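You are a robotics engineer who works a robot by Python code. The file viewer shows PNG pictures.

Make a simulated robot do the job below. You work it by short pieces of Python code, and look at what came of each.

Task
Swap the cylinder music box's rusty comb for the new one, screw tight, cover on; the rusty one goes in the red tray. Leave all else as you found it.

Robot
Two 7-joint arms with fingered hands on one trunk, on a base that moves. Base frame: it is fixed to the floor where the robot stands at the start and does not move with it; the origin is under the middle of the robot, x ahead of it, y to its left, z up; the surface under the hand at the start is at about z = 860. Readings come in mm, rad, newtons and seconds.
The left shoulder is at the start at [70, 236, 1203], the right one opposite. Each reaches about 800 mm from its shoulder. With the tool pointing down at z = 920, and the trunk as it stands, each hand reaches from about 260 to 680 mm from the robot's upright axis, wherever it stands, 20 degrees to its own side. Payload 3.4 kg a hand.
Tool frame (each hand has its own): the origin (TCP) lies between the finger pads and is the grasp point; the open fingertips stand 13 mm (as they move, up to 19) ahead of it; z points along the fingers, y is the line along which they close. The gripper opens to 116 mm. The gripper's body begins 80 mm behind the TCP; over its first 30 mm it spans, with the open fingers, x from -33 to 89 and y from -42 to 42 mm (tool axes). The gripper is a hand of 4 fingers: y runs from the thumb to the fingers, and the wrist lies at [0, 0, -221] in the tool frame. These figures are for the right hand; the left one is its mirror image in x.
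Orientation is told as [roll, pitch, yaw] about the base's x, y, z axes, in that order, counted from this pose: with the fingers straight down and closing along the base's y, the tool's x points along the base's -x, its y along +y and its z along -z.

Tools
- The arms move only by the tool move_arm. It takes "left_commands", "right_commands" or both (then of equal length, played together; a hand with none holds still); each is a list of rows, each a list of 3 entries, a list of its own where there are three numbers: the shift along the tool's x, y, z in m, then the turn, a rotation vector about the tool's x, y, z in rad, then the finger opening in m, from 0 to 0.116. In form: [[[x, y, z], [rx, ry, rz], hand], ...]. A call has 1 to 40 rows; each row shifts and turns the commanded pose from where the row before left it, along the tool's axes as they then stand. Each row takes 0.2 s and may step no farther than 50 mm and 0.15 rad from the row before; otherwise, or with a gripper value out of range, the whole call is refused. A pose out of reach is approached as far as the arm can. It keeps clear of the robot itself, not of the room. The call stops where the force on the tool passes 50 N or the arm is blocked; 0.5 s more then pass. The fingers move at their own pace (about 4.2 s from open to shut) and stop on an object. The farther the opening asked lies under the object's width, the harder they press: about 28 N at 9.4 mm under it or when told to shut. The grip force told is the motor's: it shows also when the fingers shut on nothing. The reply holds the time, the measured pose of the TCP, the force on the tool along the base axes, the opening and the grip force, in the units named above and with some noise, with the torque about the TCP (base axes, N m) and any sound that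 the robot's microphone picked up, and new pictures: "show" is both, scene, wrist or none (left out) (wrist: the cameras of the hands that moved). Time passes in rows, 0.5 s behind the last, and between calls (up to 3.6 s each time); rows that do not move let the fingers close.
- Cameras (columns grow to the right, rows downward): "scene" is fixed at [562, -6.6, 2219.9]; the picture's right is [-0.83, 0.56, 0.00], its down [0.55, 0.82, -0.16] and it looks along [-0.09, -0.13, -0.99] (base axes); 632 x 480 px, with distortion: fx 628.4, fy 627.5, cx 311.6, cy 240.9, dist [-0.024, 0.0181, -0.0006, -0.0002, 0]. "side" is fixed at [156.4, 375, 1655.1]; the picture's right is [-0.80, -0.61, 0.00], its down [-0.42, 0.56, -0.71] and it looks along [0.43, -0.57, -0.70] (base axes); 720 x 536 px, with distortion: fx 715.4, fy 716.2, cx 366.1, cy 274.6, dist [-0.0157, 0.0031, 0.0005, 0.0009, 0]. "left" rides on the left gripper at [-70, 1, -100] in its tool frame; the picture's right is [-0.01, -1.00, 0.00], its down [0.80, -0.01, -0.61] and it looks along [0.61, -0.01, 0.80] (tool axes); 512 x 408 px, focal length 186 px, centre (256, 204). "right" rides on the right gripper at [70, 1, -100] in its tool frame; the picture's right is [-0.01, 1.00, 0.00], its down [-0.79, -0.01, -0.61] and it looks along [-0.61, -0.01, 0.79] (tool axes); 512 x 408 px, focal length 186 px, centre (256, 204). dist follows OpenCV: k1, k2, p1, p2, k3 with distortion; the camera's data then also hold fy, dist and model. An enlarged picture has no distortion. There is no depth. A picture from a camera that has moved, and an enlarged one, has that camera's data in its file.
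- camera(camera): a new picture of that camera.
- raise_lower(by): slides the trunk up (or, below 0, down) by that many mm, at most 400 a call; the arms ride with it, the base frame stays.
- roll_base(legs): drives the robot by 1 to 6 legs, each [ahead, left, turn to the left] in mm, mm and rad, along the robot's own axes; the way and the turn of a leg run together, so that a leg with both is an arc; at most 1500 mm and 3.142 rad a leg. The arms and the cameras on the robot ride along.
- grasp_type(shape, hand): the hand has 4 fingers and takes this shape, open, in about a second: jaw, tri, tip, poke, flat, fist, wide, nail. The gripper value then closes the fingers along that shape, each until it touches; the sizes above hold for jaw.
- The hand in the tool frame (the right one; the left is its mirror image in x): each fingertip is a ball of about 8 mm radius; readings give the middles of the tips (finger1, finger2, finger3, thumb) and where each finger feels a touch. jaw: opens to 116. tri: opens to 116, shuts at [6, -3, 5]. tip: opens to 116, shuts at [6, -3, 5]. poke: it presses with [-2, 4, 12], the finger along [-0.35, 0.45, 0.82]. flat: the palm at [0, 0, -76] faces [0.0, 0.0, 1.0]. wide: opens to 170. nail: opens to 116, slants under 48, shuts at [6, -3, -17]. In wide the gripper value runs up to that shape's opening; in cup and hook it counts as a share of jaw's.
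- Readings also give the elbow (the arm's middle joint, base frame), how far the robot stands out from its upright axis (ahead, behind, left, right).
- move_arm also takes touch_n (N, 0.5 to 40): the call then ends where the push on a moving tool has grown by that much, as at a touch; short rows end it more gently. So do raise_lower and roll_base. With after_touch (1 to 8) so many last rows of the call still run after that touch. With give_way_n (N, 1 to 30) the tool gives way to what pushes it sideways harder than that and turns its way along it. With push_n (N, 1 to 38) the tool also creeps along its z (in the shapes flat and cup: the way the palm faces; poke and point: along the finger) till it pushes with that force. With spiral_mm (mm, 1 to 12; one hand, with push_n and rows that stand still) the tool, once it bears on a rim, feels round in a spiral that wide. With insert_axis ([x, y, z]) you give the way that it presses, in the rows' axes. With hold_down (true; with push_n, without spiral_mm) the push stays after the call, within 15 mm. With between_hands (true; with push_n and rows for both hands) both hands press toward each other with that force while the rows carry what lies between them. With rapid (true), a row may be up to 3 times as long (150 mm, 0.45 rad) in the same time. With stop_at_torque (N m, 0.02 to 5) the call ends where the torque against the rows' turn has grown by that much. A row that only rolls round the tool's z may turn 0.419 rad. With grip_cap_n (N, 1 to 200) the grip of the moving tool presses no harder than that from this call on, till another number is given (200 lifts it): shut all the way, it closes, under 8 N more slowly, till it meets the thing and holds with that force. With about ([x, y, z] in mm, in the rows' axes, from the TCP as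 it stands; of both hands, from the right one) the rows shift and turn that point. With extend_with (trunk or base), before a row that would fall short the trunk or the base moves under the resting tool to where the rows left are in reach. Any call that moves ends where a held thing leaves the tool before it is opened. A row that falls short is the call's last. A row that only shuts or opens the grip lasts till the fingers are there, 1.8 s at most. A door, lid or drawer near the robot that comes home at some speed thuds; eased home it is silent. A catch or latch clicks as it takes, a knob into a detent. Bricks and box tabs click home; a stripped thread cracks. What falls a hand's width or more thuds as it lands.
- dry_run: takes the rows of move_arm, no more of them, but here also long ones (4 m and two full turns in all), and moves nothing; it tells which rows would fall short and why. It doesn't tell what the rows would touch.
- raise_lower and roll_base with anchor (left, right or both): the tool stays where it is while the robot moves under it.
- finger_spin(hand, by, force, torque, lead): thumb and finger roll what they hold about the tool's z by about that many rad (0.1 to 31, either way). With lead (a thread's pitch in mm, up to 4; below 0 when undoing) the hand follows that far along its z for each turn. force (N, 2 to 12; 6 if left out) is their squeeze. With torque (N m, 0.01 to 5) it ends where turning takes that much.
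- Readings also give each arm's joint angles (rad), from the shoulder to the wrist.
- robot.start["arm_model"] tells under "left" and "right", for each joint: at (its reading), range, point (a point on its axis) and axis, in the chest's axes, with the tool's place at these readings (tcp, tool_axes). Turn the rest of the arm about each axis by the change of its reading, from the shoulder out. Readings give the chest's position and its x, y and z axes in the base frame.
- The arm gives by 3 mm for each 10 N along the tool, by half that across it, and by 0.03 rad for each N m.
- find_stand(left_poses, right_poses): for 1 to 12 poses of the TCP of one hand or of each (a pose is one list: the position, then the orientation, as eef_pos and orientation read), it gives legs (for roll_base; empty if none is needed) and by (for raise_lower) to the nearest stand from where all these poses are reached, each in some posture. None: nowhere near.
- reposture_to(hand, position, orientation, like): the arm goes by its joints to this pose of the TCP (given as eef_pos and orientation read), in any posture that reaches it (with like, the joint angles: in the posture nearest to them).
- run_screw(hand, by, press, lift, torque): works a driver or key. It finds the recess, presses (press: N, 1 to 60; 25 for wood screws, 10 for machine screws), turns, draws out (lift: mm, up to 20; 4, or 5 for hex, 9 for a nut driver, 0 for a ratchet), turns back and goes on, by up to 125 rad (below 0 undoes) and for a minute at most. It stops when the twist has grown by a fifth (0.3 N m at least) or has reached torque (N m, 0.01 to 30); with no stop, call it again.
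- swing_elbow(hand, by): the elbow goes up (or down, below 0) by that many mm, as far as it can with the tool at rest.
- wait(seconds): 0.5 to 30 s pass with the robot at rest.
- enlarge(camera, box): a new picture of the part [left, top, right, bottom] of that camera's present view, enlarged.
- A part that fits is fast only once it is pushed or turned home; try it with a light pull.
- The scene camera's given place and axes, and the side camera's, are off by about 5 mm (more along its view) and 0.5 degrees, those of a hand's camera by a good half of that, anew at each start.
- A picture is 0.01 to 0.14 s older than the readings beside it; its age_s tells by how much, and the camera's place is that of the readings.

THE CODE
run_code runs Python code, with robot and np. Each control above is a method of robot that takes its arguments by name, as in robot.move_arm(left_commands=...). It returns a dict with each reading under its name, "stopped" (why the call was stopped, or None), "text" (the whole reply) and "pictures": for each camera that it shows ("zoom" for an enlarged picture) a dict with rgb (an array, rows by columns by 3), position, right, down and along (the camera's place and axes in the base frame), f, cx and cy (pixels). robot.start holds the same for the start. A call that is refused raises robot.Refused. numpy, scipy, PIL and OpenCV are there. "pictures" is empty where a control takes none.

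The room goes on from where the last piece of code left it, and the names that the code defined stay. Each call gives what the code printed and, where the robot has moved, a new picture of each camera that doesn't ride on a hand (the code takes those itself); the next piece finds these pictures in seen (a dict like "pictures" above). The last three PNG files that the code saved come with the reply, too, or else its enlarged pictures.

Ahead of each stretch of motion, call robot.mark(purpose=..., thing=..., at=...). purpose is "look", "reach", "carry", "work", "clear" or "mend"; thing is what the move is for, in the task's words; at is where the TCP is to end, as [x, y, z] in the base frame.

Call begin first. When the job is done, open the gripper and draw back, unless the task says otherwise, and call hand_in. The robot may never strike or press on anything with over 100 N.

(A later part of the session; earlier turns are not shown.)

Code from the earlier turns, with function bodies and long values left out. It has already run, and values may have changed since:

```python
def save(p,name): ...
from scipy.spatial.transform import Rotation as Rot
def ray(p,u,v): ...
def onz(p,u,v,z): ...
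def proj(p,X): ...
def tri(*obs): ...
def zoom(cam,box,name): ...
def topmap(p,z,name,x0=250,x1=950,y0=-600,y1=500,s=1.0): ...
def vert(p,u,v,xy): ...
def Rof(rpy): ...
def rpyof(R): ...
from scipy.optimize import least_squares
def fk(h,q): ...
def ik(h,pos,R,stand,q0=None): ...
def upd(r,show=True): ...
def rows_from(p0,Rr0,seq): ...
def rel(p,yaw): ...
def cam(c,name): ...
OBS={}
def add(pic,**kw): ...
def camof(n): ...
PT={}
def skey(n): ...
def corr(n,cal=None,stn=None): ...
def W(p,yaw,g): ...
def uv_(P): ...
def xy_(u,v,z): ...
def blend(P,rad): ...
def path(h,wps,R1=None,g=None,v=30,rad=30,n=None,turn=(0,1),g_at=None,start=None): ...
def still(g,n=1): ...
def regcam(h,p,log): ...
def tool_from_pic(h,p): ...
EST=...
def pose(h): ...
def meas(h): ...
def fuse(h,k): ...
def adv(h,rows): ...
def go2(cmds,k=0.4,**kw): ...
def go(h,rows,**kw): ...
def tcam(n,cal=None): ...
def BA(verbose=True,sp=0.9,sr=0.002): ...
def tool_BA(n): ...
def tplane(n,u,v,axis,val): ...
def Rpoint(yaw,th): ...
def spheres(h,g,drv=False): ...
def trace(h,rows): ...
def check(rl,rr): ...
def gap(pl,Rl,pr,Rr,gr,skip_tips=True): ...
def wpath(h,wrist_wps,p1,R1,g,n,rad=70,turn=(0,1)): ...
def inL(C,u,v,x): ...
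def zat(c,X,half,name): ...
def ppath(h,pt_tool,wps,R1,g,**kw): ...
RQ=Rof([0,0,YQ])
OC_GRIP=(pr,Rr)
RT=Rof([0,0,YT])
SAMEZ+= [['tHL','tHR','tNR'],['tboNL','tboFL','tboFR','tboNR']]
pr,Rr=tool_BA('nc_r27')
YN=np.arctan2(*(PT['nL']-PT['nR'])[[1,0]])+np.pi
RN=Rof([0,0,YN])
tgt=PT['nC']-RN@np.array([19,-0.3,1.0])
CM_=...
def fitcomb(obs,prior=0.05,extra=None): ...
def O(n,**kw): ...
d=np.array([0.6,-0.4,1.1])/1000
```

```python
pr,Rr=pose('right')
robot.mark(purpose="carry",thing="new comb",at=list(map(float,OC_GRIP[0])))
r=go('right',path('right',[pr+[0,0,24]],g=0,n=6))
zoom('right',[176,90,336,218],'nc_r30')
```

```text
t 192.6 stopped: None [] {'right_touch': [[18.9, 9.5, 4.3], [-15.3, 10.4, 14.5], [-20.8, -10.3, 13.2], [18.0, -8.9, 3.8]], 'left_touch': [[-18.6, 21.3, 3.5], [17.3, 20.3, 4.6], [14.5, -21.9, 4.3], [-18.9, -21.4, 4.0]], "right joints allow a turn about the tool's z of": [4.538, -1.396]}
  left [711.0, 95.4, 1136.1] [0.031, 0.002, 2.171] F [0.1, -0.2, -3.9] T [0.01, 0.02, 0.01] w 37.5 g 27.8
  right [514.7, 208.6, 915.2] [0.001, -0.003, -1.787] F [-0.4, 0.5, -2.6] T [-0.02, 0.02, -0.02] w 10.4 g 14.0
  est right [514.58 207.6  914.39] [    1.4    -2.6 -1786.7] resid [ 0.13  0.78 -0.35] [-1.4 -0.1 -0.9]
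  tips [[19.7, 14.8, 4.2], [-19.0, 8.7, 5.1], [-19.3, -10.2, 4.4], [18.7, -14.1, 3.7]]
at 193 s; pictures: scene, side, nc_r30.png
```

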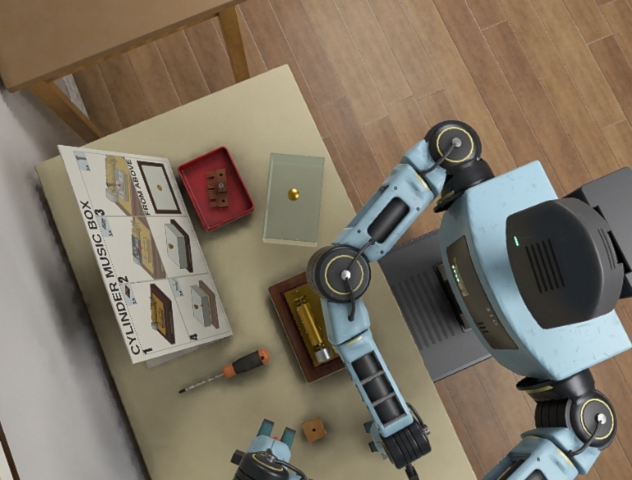

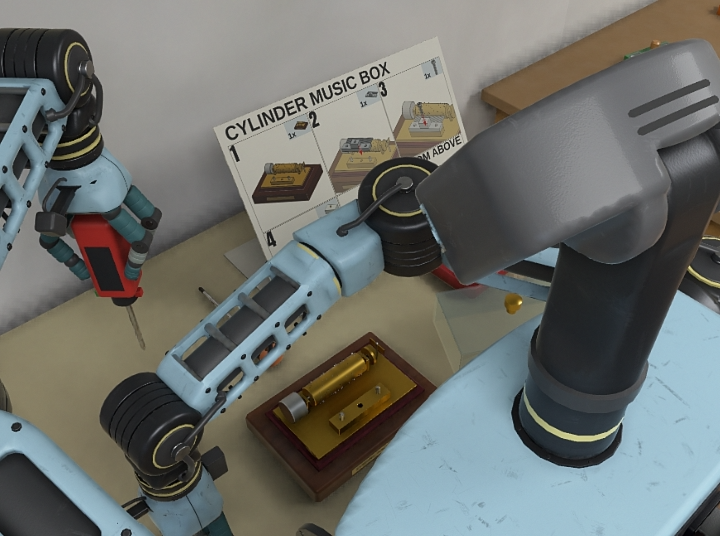

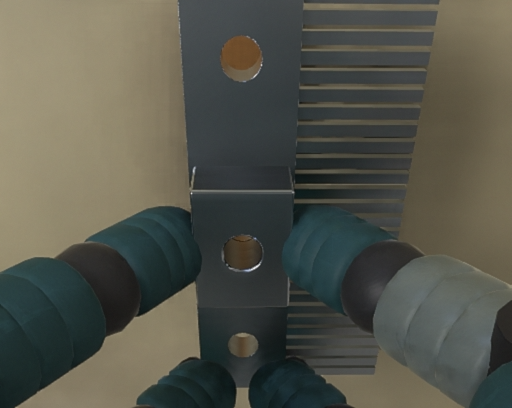

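```python
tc,Rc=fitcomb(O('nc_r30',C=(243,253.5),L=(242,59),R=(243.5,345),bNL=(191,191),bFL=(293,191),bFR=(287,307),bNR=(197,307),TL=(438,3)),0.03)
ax=PT['pinL']-PT['pinR']; ax[2]=0; ax/=np.linalg.norm(ax); RS=np.array([ax,np.cross([0,0,-1],ax),[0,0,-1]]).T
SEAT=np.r_[(PT['pinL']+PT['pinR'])[:2]/2,933.3]
Rh=RS@Rc.T; hov=SEAT+[0,0,16]-Rh@tc; print(rpyof(Rh),hov)
pr,Rr=pose('right')
rr=path('right',[np.r_[pr[:2]-[3,15],972],np.r_[hov[:2],982],hov],Rh,g=0,v=22,rad=[35,25],turn=(0.1,0.8))
print(robot.dry_run(right_commands=rr)['text'])
r=go('right',rr,k=0.7)
zoom('right',[156,40,356,218],'nc_r31');zoom('side',[300,340,420,430],'nc_s31');zat('left',PT['screw'],42,'nc_l31')
```

```text
comb in tool [18.49  0.41  1.86] rot [ 9.23  0.44 29.33] sd [0.09 0.06 0.21] [7.03 4.89 2.39] rms 1.62
[ 0.01 -0.   -1.73] [476.72 -57.02 951.17]
every row is in reach
right fingertips at the last pose, as now bent (base frame): [[496.0, -41.0, 947.0], [484.0, -78.0, 945.0], [466.0, -75.0, 945.0], [468.0, -37.0, 946.0]]
t 197.2 stopped: None [] {'right_touch': [[18.9, 8.9, 4.2], [-14.8, 9.4, 14.3], [-20.9, -10.1, 13.1], [18.2, -9.1, 3.7]], 'left_touch': [[-19.0, 20.8, 4.5], [17.4, 19.5, 4.4], [15.4, -22.1, 4.1], [-18.7, -20.0, 3.7]], "right joints allow a turn about the tool's z of": [4.538, -1.222]}
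  left [710.6, 94.2, 1135.8] [0.03, 0.0, 2.171] F [0.2, 0.1, -3.0] T [0.0, 0.01, 0.01] w 37.5 g 27.9
  right [477.0, -58.5, 950.0] [0.008, -0.003, -1.724] F [-0.8, -0.7, -0.8] T [-0.05, -0.01, 0.0] w 10.4 g 13.9
  est right [476.99 -57.84 950.66] [    8.9    -2.7 -1727.2] resid [ 0.39 -1.16 -0.73] [-2.9  0.9  8.2]
  tips [[19.7, 14.8, 4.2], [-19.0, 8.7, 5.1], [-19.3, -10.2, 4.4], [18.7, -14.1, 3.7]]
at 197 s; pictures: scene, side, nc_r31.png, nc_s31.png, nc_l31.png
```

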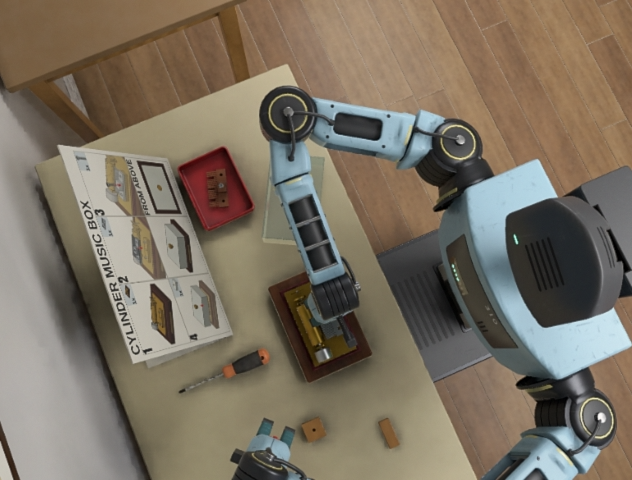

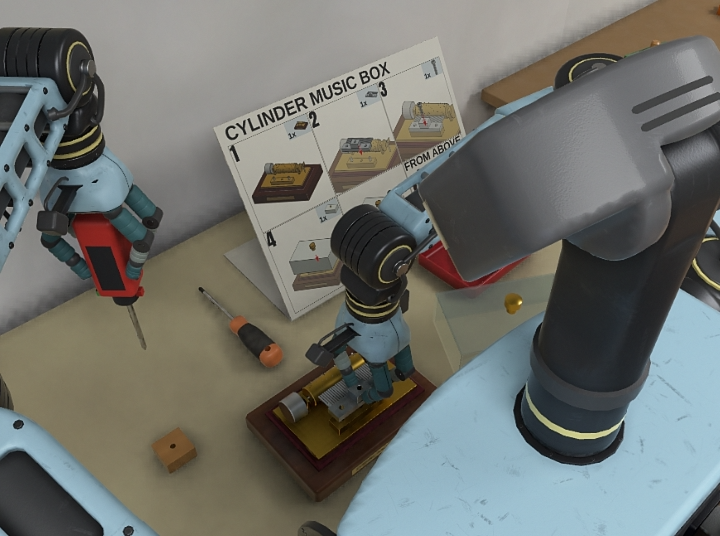

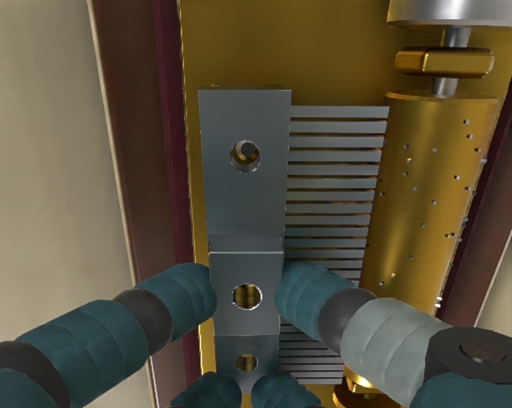

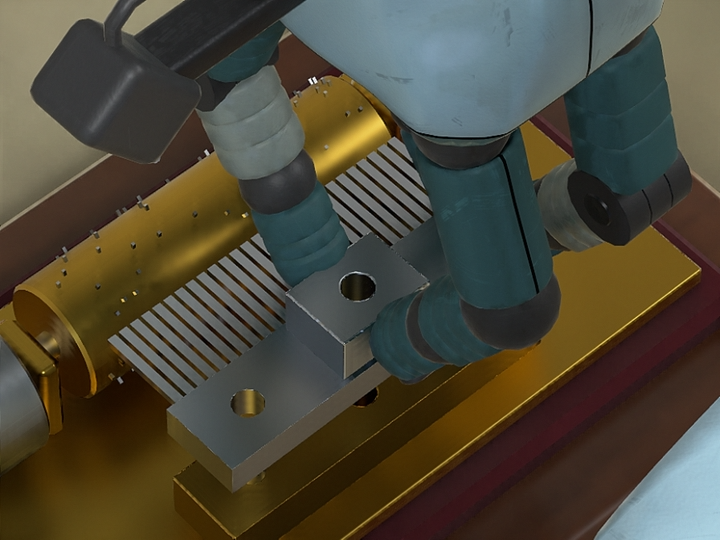

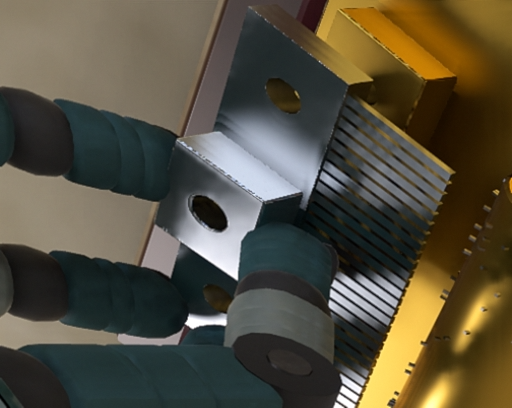

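```python
add('ped_s24',peFL=(174,478),peNR=(541,309),peFR=(481,255));add('ped_t24',peFR=(187,103),peNR=(256,72),peNL=(388,375),peFL=(319,406))
SAMEZ.append(['peFL','peNR','peFR','peNL','pedH'])
add('nc_l31',peNL=(338,11),peFL=(423,82),C31=(208.5,213.5),L31=(283,95.5),NL31=(250,7),FL31=(349,85),bNL31=(178,139),bFL31=(264,203),bNR31=(157,227),TL31=(448,176))
add('nc_s31',C31=(357.5,286.5),L31=(248,403),NL31=(232,470),FL31=(167,408),bNL31=(343,345),bFL31=(286,293),bFR31=(371,231),bNR31=(429,282),TL31=(108,341))
add('nc_r31',pinL=(246.5,150),C31=(246.5,296.5),L31=(245,156.5),NL31=(198.5,90.5),FL31=(291.5,90.5),bNL31=(209,252),bFL31=(283,252),bFR31=(278,335),bNR31=(215,335),TL31=(389,106.5))
BA(['pinL','pinR'])
def fitcombW(obs,x0):
    def f(x):
        Rm=RS@Rot.from_rotvec(x[3:]).as_matrix()
        return np.concatenate([proj(corr(n),SEAT+RS@x[:3]+Rm@np.array(CM_[k]))-uv for n,k,uv in obs])
    s=least_squares(f,x0); print('comb vs seat',s.x[:3],'rot',s.x[3:]*1000,'rms',np.sqrt((s.fun**2).mean()).round(2)); return s.x
ax=PT['pinL']-PT['pinR']; ax[2]=0; ax/=np.linalg.norm(ax); RS=np.array([ax,np.cross([0,0,-1],ax),[0,0,-1]]).T
SEAT=np.r_[(PT['pinL']+PT['pinR'])[:2]/2,PT['pedH'][2]+20]; print(SEAT)
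ob=[(n,k[:-2],uv) for (n,k),uv in OBS.items() if k.endswith('31')]+O('nc_r31',R=(247,363))
x=fitcombW(ob,np.r_[0,0,-16,0,0,0.])
for c in 'rsl': fitcombW([o for o in ob if o[0]=='nc_'+c+'31'],x)
for k in ['L','R']: print(k,x[:3]+Rot.from_rotvec(x[3:]).apply(np.array(CM_[k])+[0,0,8]))
tc,Rc=fitcomb([o for o in ob if o[0]=='nc_r31'])
```

```text
rms px 0.65 [('tip_s14', 'boNL', array([3.3, 0.4]))] tips [ 0.4 -0.3  0.6  0.1  0.1 -0.1 -0.1 -0.3 -0.2 -0.5 -0.5  0.2 -0.   0.3
  0.1 -0.4]
side [-1.54 -0.67 -4.93] [ 2.96  2.13 -1.13] +- [2.16 2.48 1.41]
scene [-0.6  -0.83 -0.16] [14.06  6.57  6.82] +- [3.8  3.47 1.82]
left [-1.57  0.65  4.2 ] [ 2.12 -3.1  -0.84] +- [0.47 0.45 0.62]
right [ 2.48 -0.05  1.25] [ 0.64 -0.21 -0.71] +- [0.3  0.37 0.59]
pinL [485.82  -9.4  924.8 ] [0.3 0.3 0.6]
pinR [474.4  -68.4  924.61] [0.3 0.3 0.6]
[480.11 -38.9  933.79]
comb vs seat [  0.38   0.48 -16.06] rot [ -4.02  30.68 -26.5 ] rms 0.85
comb vs seat [  0.54   0.46 -16.37] rot [  3.31  19.15 -23.08] rms 0.44
comb vs seat [ -0.87   1.99 -13.4 ] rot [  7.6   24.17 -18.48] rms 0.47
comb vs seat [  1.79   1.56 -17.97] rot [-33.32  35.24 -34.41] rms 1.0
L [30.97 -0.25  3.01]
R [-28.98   1.35   4.85]
comb in tool [19.36  0.52  0.07] rot [11.46 22.15 13.16] sd [0.09 0.08 0.22] [9.1  6.36 2.64] rms 0.43
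at 197 s; pictures: none, as the robot has not moved
```

```python
pr,Rr=tool_BA('nc_r31'); EST['right']=(pr,Rr)
x=np.array([0.45,0.48,-16.1,0,0.025,-0.025])
Rcw=RS@Rot.from_rotvec(x[3:]).as_matrix(); ocw=SEAT+RS@x[:3]
tc=Rr.T@(ocw-pr); Rh=RS@Rcw.T@Rr
rr=ppath('right',tc,[SEAT+[0,0,14]],Rh,0,n=3)
dn=list(map(float,Rh.T@np.array([0,0,-0.0013])))
rr+= [[dn,[0,0,0],0.0]]*12
r=go('right',rr,touch_n=3.5)
zoom('right',[156,40,356,218],'nc_r32');zoom('side',[300,340,420,430],'nc_s32');zat('left',PT['screw'],42,'nc_l32')
```

```text
t 201.1 stopped: stopped in row 15 (right hand): the force on the tool changed by as much as was asked; the commanded pose now lies on the row's line, as far along as the tool got [] {'right_touch': [[19.0, 8.6, 3.9], [-15.8, 9.5, 13.7], [-21.9, -9.9, 14.3], [17.6, -8.7, 3.9]], 'stopped in row 15 (right hand)': "the force on the tool changed by as much as was asked; the commanded pose now lies on the row's line, as far along as the tool got", 'left_touch': [[-18.6, 20.8, 3.5], [16.8, 20.6, 4.3], [15.0, -21.8, 2.9], [-18.7, -20.4, 4.0]], "right joints allow a turn about the tool's z of": [4.538, -1.396]}
  left [710.6, 94.1, 1135.8] [0.03, 0.0, 2.171] F [-1.1, 0.4, -3.4] T [0.01, -0.05, 0.02] w 37.5 g 28.5
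  right [477.5, -57.4, 934.7] [0.007, -0.022, -1.753] F [0.2, -0.3, -0.3] T [-0.02, 0.04, 0.05] w 10.4 g 13.9
  est right [476.73 -58.23 934.64] [    7.2   -22.1 -1753. ] resid [ 0.59 -0.49  1.56] [ 7.   0.7 -2.3]
  tips [[19.7, 14.8, 4.2], [-19.0, 8.7, 5.1], [-19.3, -10.2, 4.4], [18.7, -14.1, 3.7]]
at 201 s; pictures: scene, side, nc_r32.png, nc_s32.png, nc_l32.png
```

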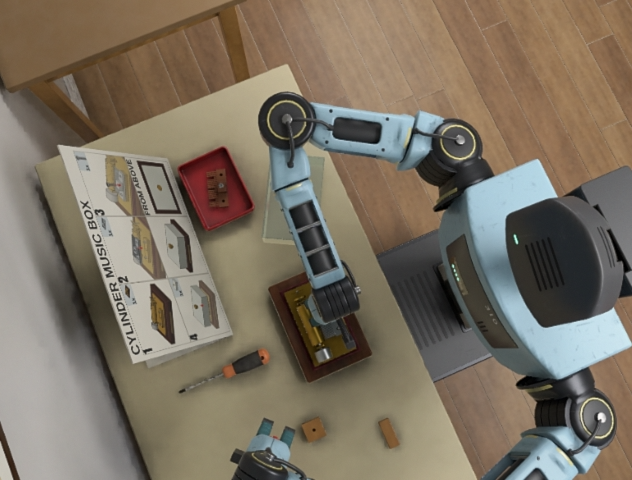

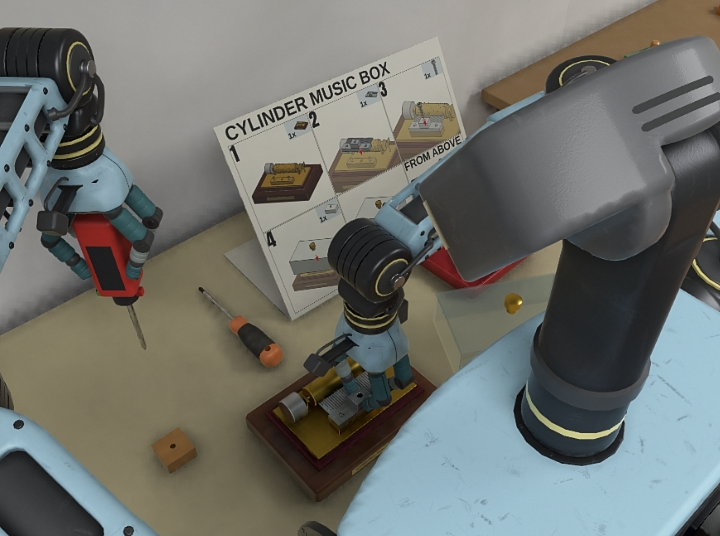

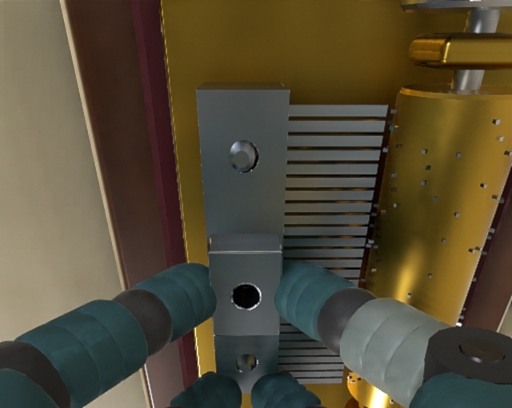

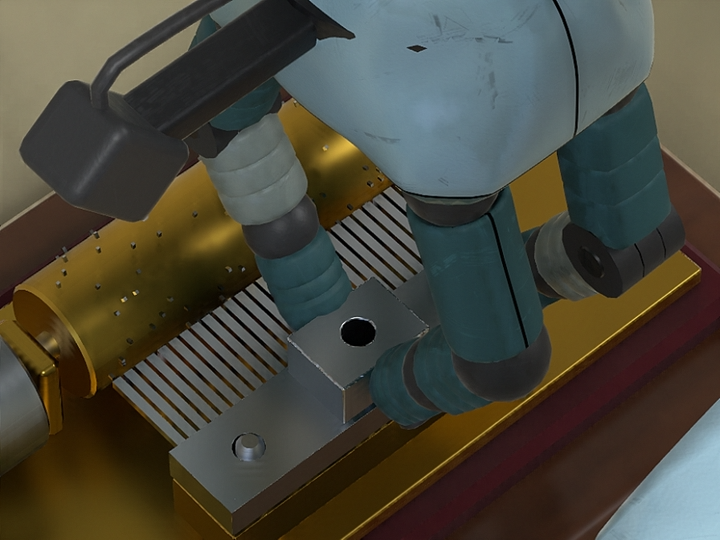

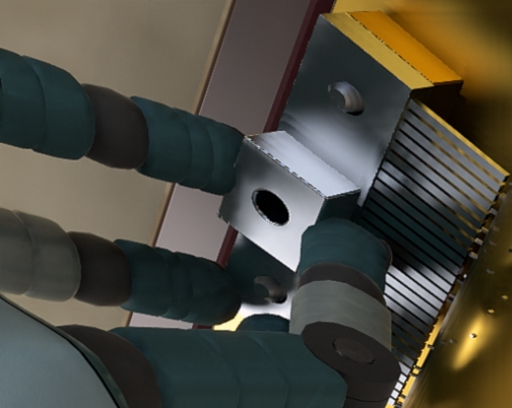

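```python
add('tray_t27',tHead=(345,212.5),tHL=(371.5,374.5),tHR=(348,101),tNR=(389,39))
BA(['tHead','tHL','tHR'])
dz=PT['tHL'][2]-872.7; TH=onz(corr('tray_t27'),345,212.5,PT['tHead'][2]-dz); print(TH, onz(corr('oc_r26'),232.5,257,TH[2]))
pr,Rr=pose('right')
robot.mark(purpose="clear",thing="new comb",at=list(map(float,pr+[0,0,50])))
r=go('right',still(23,3))
pr,Rr=pose('right')
hov=TH+[0,0,20]-RT@np.array([19,0,0])
rr=path('right',[pr+[0,0,60],np.r_[hov[:2],988],hov],RT,g=23,v=30,rad=[35,35],turn=(0.12,0.8))
print(robot.dry_run(right_commands=rr)['text'])
robot.mark(purpose="reach",thing="comb screw",at=list(map(float,hov-[0,0,18])))
r=go('right',rr,k=0.7)
zoom('right',[176,90,336,218],'sc_r33');zoom('side',[300,340,420,430],'nc_s33');zat('left',PT['screw'],42,'nc_l33')
```

```text
rms px 0.65 [('tip_s14', 'boNL', array([3.3, 0.4]))] tips [ 0.4 -0.3  0.6  0.1  0.1 -0.1 -0.1 -0.3 -0.2 -0.4 -0.5  0.2 -0.   0.3
  0.1 -0.4]
side [-1.61 -0.78 -4.92] [ 2.82  2.24 -1.02] +- [2.15 2.48 1.38]
scene [-1.68 -1.66  0.29] [13.41  7.47  7.06] +- [3.72 3.34 1.65]
left [-1.56  0.66  4.19] [ 2.16 -3.19 -0.76] +- [0.47 0.45 0.62]
right [ 2.48 -0.08  1.23] [ 0.48 -0.18 -0.62] +- [0.3  0.37 0.58]
tHead [ 519.84 -406.19  897.29] [0.6  0.83 1.73]
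tHL [ 533.5  -380.78  871.83] [0.56 0.64 1.31]
tHR [ 505.13 -433.82  871.83] [0.62 0.83 1.31]
[ 519.83 -405.59  898.16] [ 520.01 -405.96  898.16]
t 202.8 stopped: None [] {'left_mean force': [-0.03, -0.01, -3.15], 'right_mean force': [-0.3, -0.02, 0.11], 'right_touch': [[22.1, 21.8, 13.6], None, None, None], "right joints allow a turn about the tool's z of": [4.538, -1.396], 'left_touch': [[-19.4, 21.4, 4.2], [17.1, 20.5, 4.7], [15.1, -22.1, 3.5], [-19.5, -21.4, 3.9]]}
  left [710.6, 94.3, 1135.8] [0.03, 0.0, 2.171] F [0.8, 0.8, -2.8] T [0.0, -0.01, -0.03] w 37.5 g 28.1
  right [477.7, -57.7, 935.1] [0.009, -0.021, -1.753] F [1.0, -0.3, 0.1] T [-0.03, 0.0, 0.03] w 23.8 g 0.0
  est right [476.81 -58.34 934.79] [    7.7   -21.6 -1753.3] resid [ 0.2  -0.28  0.4 ] [ 1.  -1.6 -0.6]
  tips [[18.8, 19.7, 5.9], [-19.2, 20.2, 3.6], [-19.2, -20.2, 5.2], [19.0, -19.9, 4.8]]
every row is in reach
right fingertips at the last pose, as now bent (base frame): [[538.0, -415.0, 914.0], [520.0, -449.0, 915.0], [485.0, -430.0, 914.0], [504.0, -397.0, 915.0]]
t 207.8 stopped: None [] {'left_touch': [[-19.0, 20.8, 4.1], [16.7, 19.9, 4.8], [14.9, -22.1, 3.8], [-18.9, -20.8, 3.7]], "right joints allow a turn about the tool's z of": [5.411, -0.349]}
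  left [711.8, 94.1, 1136.0] [0.03, 0.0, 2.171] F [-0.3, -0.7, -2.7] T [-0.01, 0.03, 0.0] w 37.5 g 27.8
  right [510.8, -422.8, 917.8] [-0.005, -0.002, -2.064] F [-0.5, 0.9, -0.5] T [0.0, -0.01, 0.0] w 23.4 g 0.2
  est right [ 510.64 -422.72  918.14] [   -2.6    -2.6 -2064.9] resid [-0.27 -0.57 -0.02] [-1.5  4.9 -0.1]
  tips [[18.8, 19.7, 5.9], [-19.2, 20.2, 3.6], [-19.2, -20.2, 5.2], [19.0, -19.9, 4.8]]
at 208 s; pictures: scene, side, sc_r33.png, nc_s33.png, nc_l33.png
```

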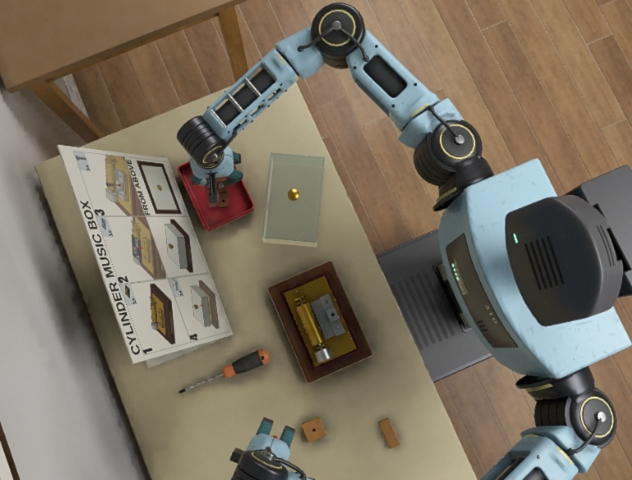

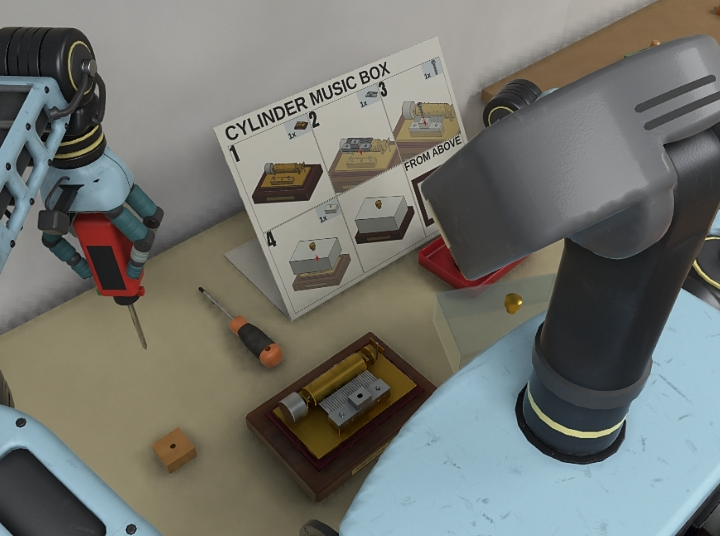

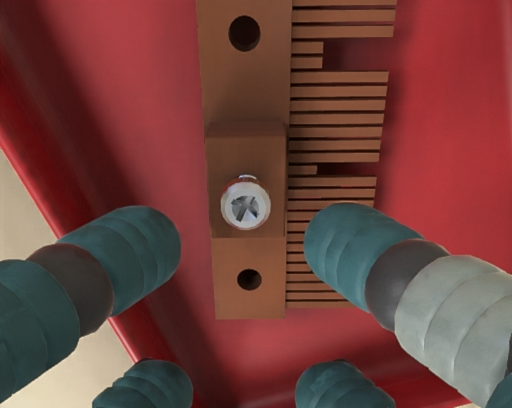

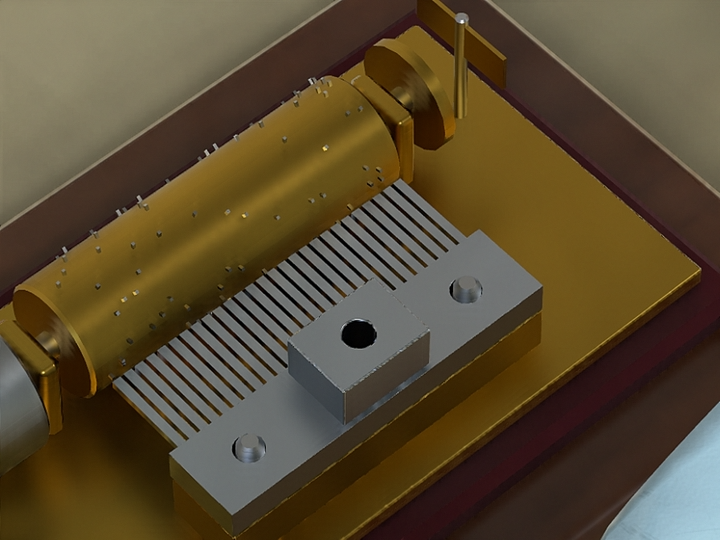

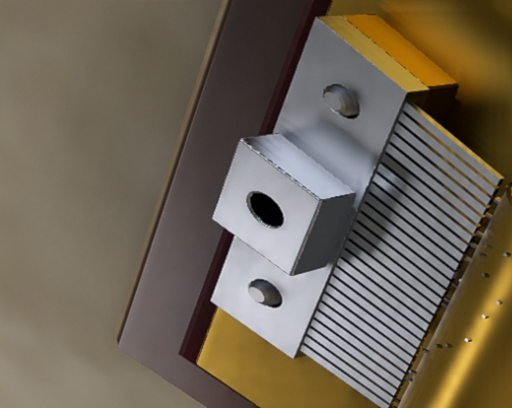

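```python
add('sc_r33',tHead=(245,207.5),tHL=(244.5,33.5),tHR=(249.5,279.5),tNR=(216,319),tboNL=(206,138),tboFL=(287,138),tboFR=(284,237),tboNR=(212,237))
add('nc_s33',HOLE=(359,334));add('nc_l33',HOLE=(265.5,209),pinL=(331,100),pinR=(257,295))
BA(['tHead','tHL','HOLE'])
pr,Rr=tool_BA('sc_r33'); EST['right']=(pr,Rr); print(pr,Rr.T@(PT['tHead']-pr))
t_,R_=fitcomb(O('sc_r33',L=(244.5,33.5),R=(249.5,279.5),NR=(216,319),FR=(285,318),bNL=(206,138),bFL=(287,138),bFR=(284,237),bNR=(212,237)),0.004)
print(Rr.T@((PT['tHL']+PT['tHR'])/2+[0,0,12]-pr), PT['tHead']-(PT['tHL']+PT['tHR'])/2)
tgt=PT['tHead']+[0,0,-2.3]-RT@np.array([19,-0.2,3.7])
r=go('right',path('right',[tgt],RT,g=17,n=6),touch_n=2.5)
zoom('right',[196,120,316,216],'sc_r34');zoom('scene',[188,165,248,211],'sc_t34');zoom('right',[176,90,336,218],'sc2_r34')
```

```text
rms px 0.65 [('tip_s14', 'boNL', array([3.3, 0.4]))] tips [ 0.3 -0.3  0.6  0.2  0.1 -0.1 -0.  -0.3 -0.2 -0.5 -0.5  0.1 -0.   0.3
  0.1 -0.4]
side [-1.52 -0.71 -4.85] [ 2.97  2.15 -1.17] +- [2.14 2.47 1.35]
scene [-1.39 -1.31  0.2 ] [13.71  7.21  6.91] +- [3.66 3.26 1.52]
left [-1.6   0.6   4.31] [ 1.9  -2.82 -0.28] +- [0.46 0.45 0.61]
right [ 2.48 -0.02  1.2 ] [ 0.6  -0.16 -0.79] +- [0.29 0.37 0.58]
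tHead [ 519.93 -406.16  897.65] [0.56 0.78 1.67]
tHL [ 533.56 -380.78  872.28] [0.5  0.58 1.23]
HOLE [480.51 -38.89 933.82] [0.35 0.41 0.71]
[ 510.16 -422.78  918.11] [19.37  0.74 20.36]
comb in tool [18.28  0.93 33.8 ] rot [ 0.41  0.56 -2.53] sd [0.15 0.06 0.38] [2.68 2.52 2.34] rms 0.55
[18.17  0.84 33.74] [ 0.54  1.15 25.38]
t 209.3 stopped: None [] {'left_touch': [[-19.1, 21.4, 3.6], [17.7, 20.2, 3.4], [15.0, -22.4, 3.2], [-19.3, -21.0, 4.3]], "right joints allow a turn about the tool's z of": [5.411, -0.349]}
  left [711.8, 94.2, 1136.0] [0.03, 0.0, 2.171] F [0.2, 0.1, -2.6] T [-0.01, 0.0, -0.01] w 37.5 g 27.5
  right [512.8, -421.0, 900.7] [0.001, 0.005, -2.065] F [-0.3, 0.3, -0.8] T [0.06, 0.0, -0.02] w 16.9 g 0.0
  est right [ 511.61 -422.27  899.68] [    1.     2. -2065.] resid [1.29 1.78 1.57] [ 3.1 -4.6 -0.6]
  tips [[18.6, 16.3, 5.9], [-18.7, 17.1, 5.2], [-19.3, -16.7, 4.9], [18.9, -17.0, 5.3]]
at 209 s; pictures: scene, side, sc_r34.png, sc_t34.png, sc2_r34.png
```

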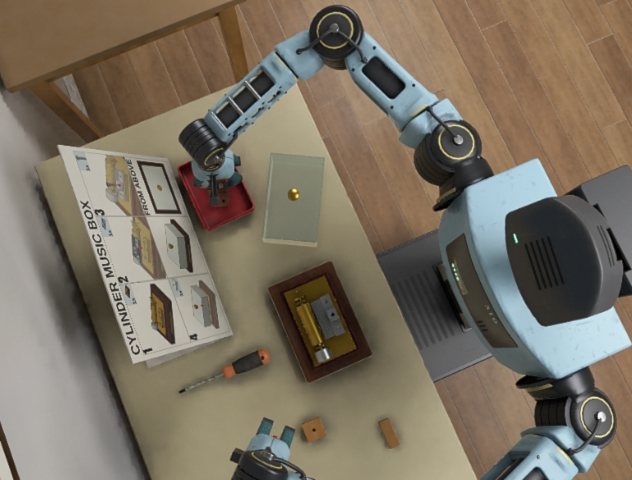

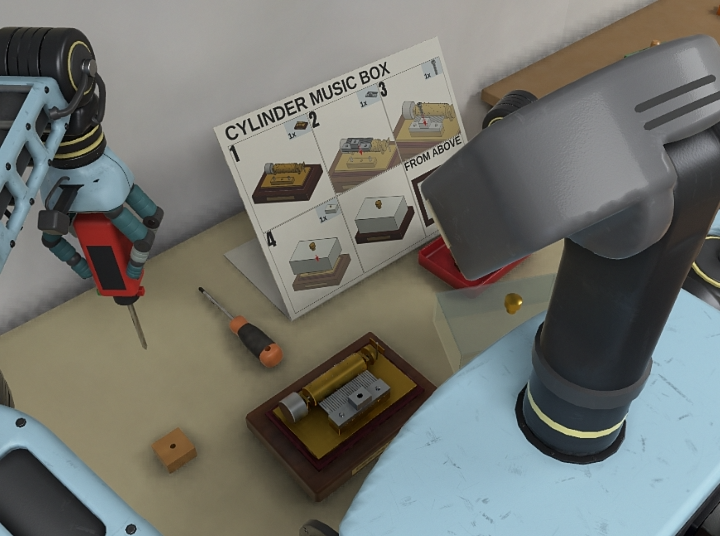

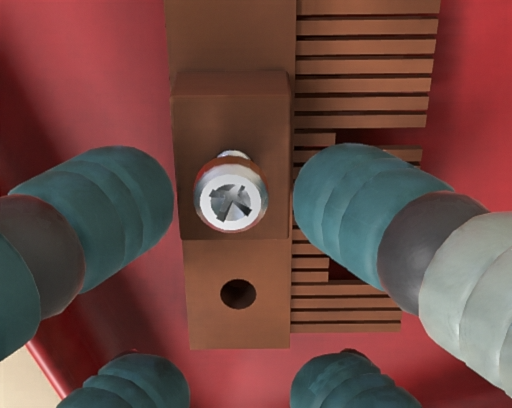

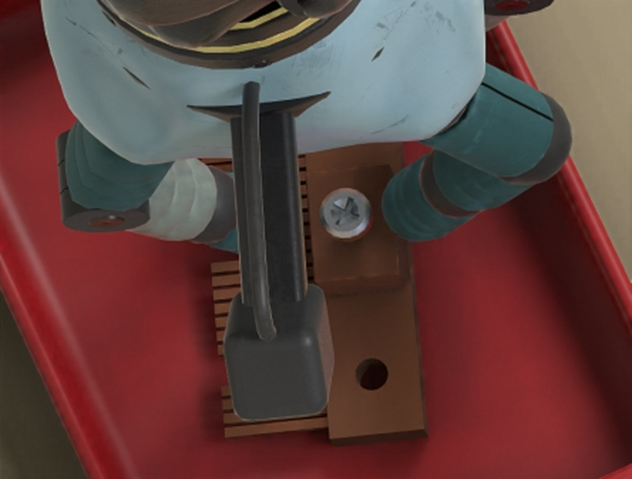

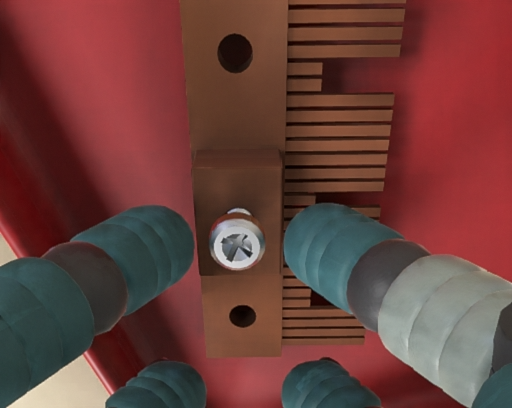

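```python
t_,R_=fitcomb(O('sc2_r34',L=(235,53.5),R=(242.5,316),NR=(207,357),FR=(281,356),bNL=(194,167),bFL=(282,167),bFR=(280,275),bNR=(200,275))+O('sc_r34',R=(238,294),NR=(190,349),FR=(289,348)),0.004)
for hh in (11,12,13,14): print(hh,tplane('sc_r34',231,202,2,t_[2]-hh))
for uv in [(116,204),(351,201)]: print(tplane('sc_r34',*uv,2,5))
C=corr('tray_t27'); c=(PT['tHL']+PT['tHR'])/2
for hh in (11,12,13,14): print(hh,RT.T@(onz(C,345,212.5,c[2]+12+hh)-c))
```

```text
comb in tool [17.61 -0.61 16.34] rot [ 1.46 -4.   -0.23] sd [0.13 0.06 0.28] [2.58 2.36 1.69] rms 0.65
11 [17.91 -0.61  5.34]
12 [18.4  -0.57  4.34]
13 [18.89 -0.53  3.34]
14 [19.38 -0.49  2.34]
[ 17.87 -17.22   5.  ]
[18.11 16.69  5.  ]
11 [  0.84   0.01 -23.  ]
12 [  1.12  -0.1  -24.  ]
13 [  1.4   -0.21 -25.  ]
14 [  1.68  -0.33 -26.  ]
at 209 s; pictures: none, as the robot has not moved
```

```python
d=np.array([-0.2,-0.3,2.2])/1000
r=go('right',[[list(map(float,d)),[0,0,0],0.017]]+still(0,10),grip_cap_n=5)
zoom('right',[196,120,316,216],'sc_r35');zoom('scene',[188,165,248,211],'sc_t35')
```

```text
t 212.4 stopped: None [] {'left_mean force': [0.23, 0.07, -3.13], 'right_mean force': [0.02, -0.17, 0.15], 'right_touch': [[20.4, 5.0, 4.9], None, None, [20.6, -5.3, 3.7]], "right joints allow a turn about the tool's z of": [5.411, -0.349], 'left_touch': [[-18.6, 20.8, 3.7], [17.1, 20.3, 3.8], [14.5, -22.0, 4.1], [-19.2, -20.9, 4.1]]}
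  left [711.8, 94.1, 1136.0] [0.03, 0.0, 2.171] F [0.4, -0.2, -2.7] T [-0.01, 0.01, 0.05] w 37.5 g 28.2
  right [512.6, -422.5, 897.9] [0.001, 0.005, -2.065] F [-0.8, -0.6, 0.5] T [-0.02, -0.04, 0.04] w 4.0 g 3.1
  est right [ 511.35 -422.55  897.39] [    1.4     3.  -2065. ] resid [ 0.22 -0.63 -0.22] [ 1.7 -2.  -0. ]
  tips [[18.5, 11.2, 5.0], [-18.3, 6.6, 4.7], [-19.1, -6.9, 4.9], [18.8, -11.5, 5.0]]
at 212 s; pictures: scene, side, sc_r35.png, sc_t35.png
```

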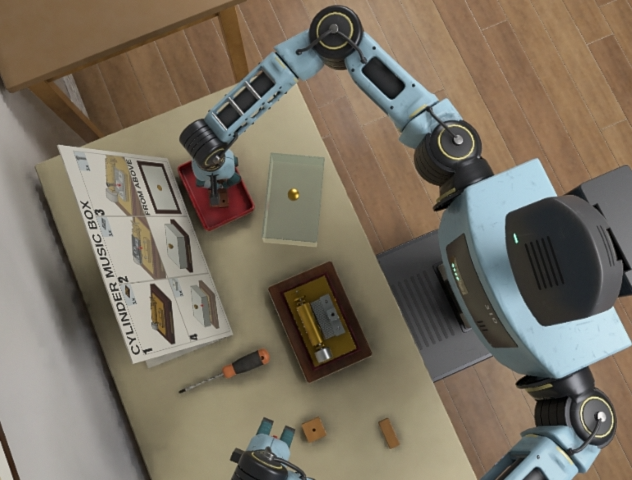

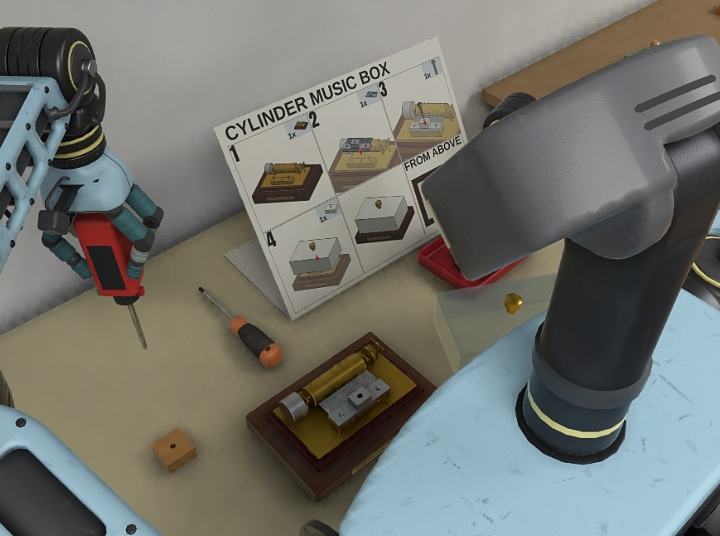

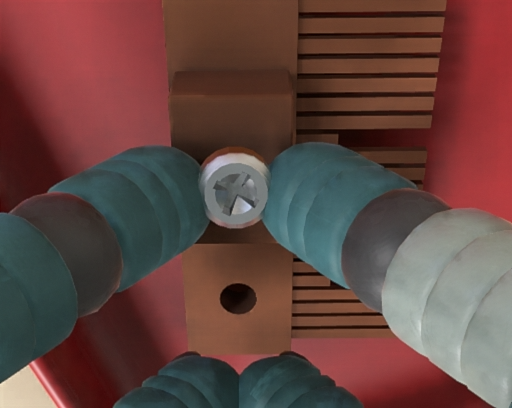

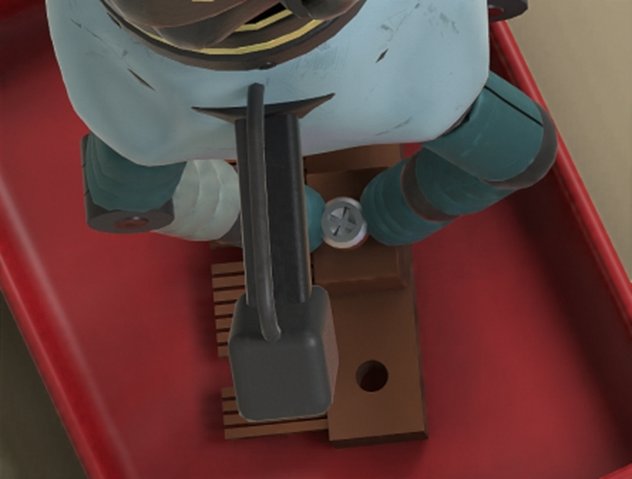

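```python
zoom('right',[216,137,286,193],'sc3_r35')
r=upd(robot.wait(seconds=2)); print(r['right_fingertips'])
zoom('right',[216,137,286,193],'sc3_r36');zoom('scene',[188,165,248,211],'sc_t36')
```

```text
t 214.4 stopped: None [] {'right_touch': [[19.2, 4.6, 4.6], None, None, [20.2, -4.5, 4.0]], 'right_mean force': [-0.27, -0.3, -0.02], 'left_mean force': [-0.15, 0.15, -3.05], 'left_touch': [[-18.5, 20.9, 4.0], [17.5, 20.1, 3.8], [15.2, -22.1, 4.4], [-19.0, -21.4, 4.4]]}
  left [711.8, 94.2, 1136.0] [0.03, 0.0, 2.171] F [-0.2, -0.4, -4.1] T [-0.02, 0.0, -0.01] w 37.5 g 28.2
  right [512.6, -422.5, 897.9] [0.001, 0.005, -2.065] F [1.1, -0.7, 0.5] T [0.01, 0.02, -0.01] w 4.0 g 3.1
[[18.5, 11.2, 5.0], [-18.3, 6.6, 4.7], [-19.1, -6.9, 4.9], [18.8, -11.5, 5.0]]
at 214 s; pictures: scene, side, sc3_r35.png, sc3_r36.png, sc_t36.png
```

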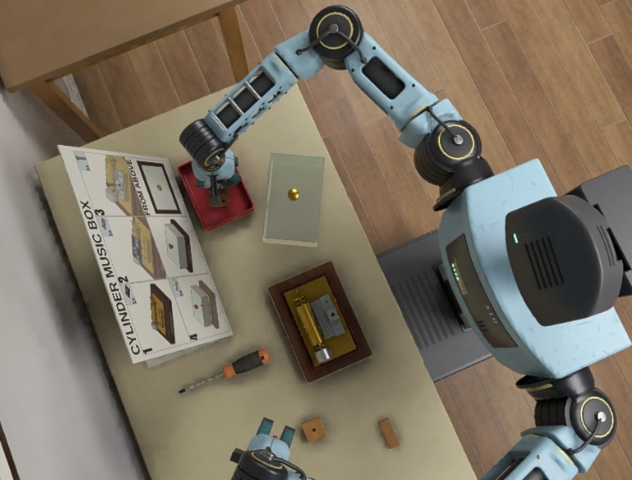

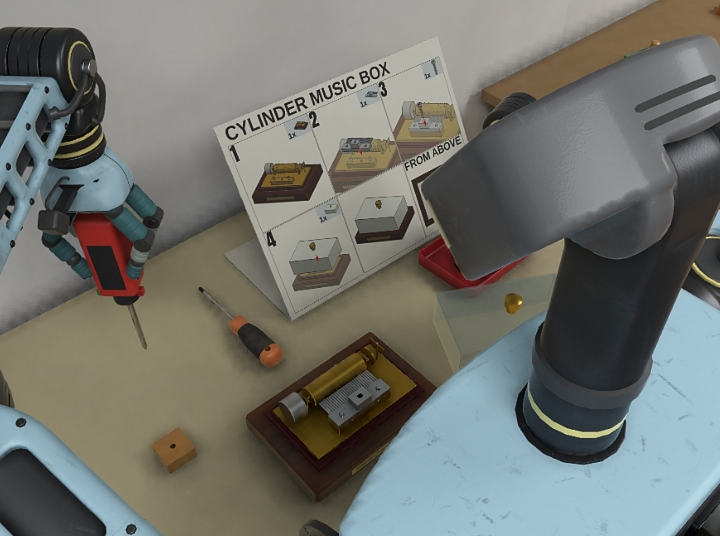

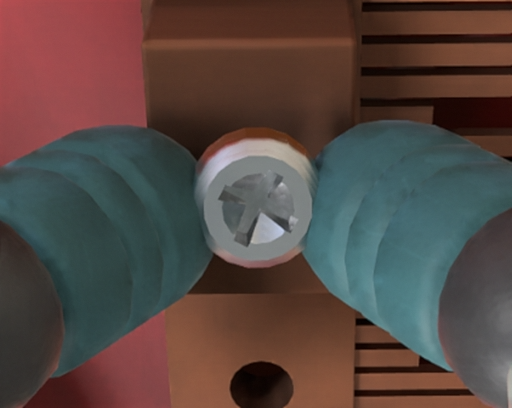

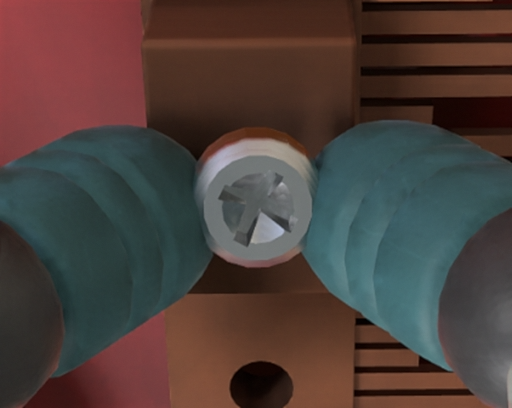

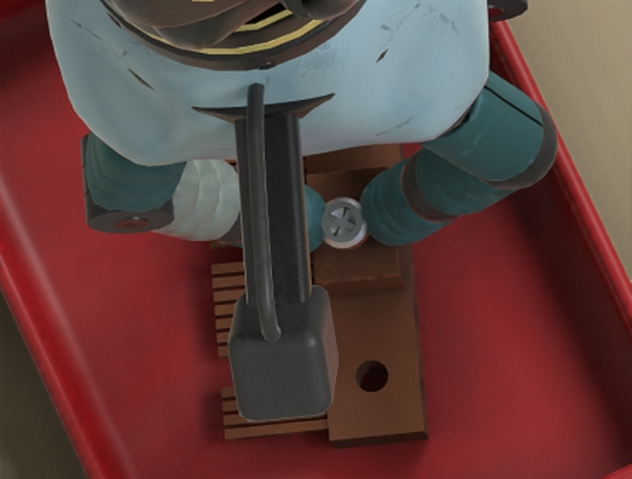

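```python
pr,Rr=pose('right')
robot.mark(purpose="carry",thing="comb screw",at=list(map(float,PT['HOLE']+[0,0,14]-RQ@np.array([20,0,0]))))
r=go('right',[[[-0.0012,0,-0.0005],[0,0,0],0.0],[[-0.0012,0,-0.0015],[0,0,0],0.0]]+[[[0,0,-0.002],[0,0,0],0.0]]*4)
zoom('right',[216,137,286,193],'sc3_r37');zoom('scene',[188,165,248,211],'sc_t37');zoom('right',[176,90,336,218],'sc2_r37')
```

```text
t 216.0 stopped: None [] {'right_touch': [[20.0, 4.8, 5.0], None, None, [19.8, -6.0, 4.1]], 'left_touch': [[-19.0, 20.9, 4.9], [17.3, 20.0, 4.0], [15.3, -22.2, 4.4], [-18.7, -20.2, 3.7]], "right joints allow a turn about the tool's z of": [5.585, -0.349]}
  left [711.8, 94.2, 1136.0] [0.03, 0.0, 2.171] F [-0.4, -0.9, -2.9] T [0.01, -0.01, 0.02] w 37.5 g 28.2
  right [511.3, -426.0, 908.1] [0.001, 0.005, -2.065] F [-0.2, -0.1, 0.2] T [0.02, 0.01, 0.0] w 4.0 g 3.0
  est right [ 510.36 -425.16  907.7 ] [    2.1     3.8 -2065.5] resid [ 0.45 -1.21  0.78] [ 1.  -2.5 -1.2]
  tips [[18.5, 11.2, 5.0], [-18.3, 6.6, 4.7], [-19.1, -6.9, 4.9], [18.9, -12.1, 5.3]]
at 216 s; pictures: scene, side, sc3_r37.png, sc_t37.png, sc2_r37.png
```

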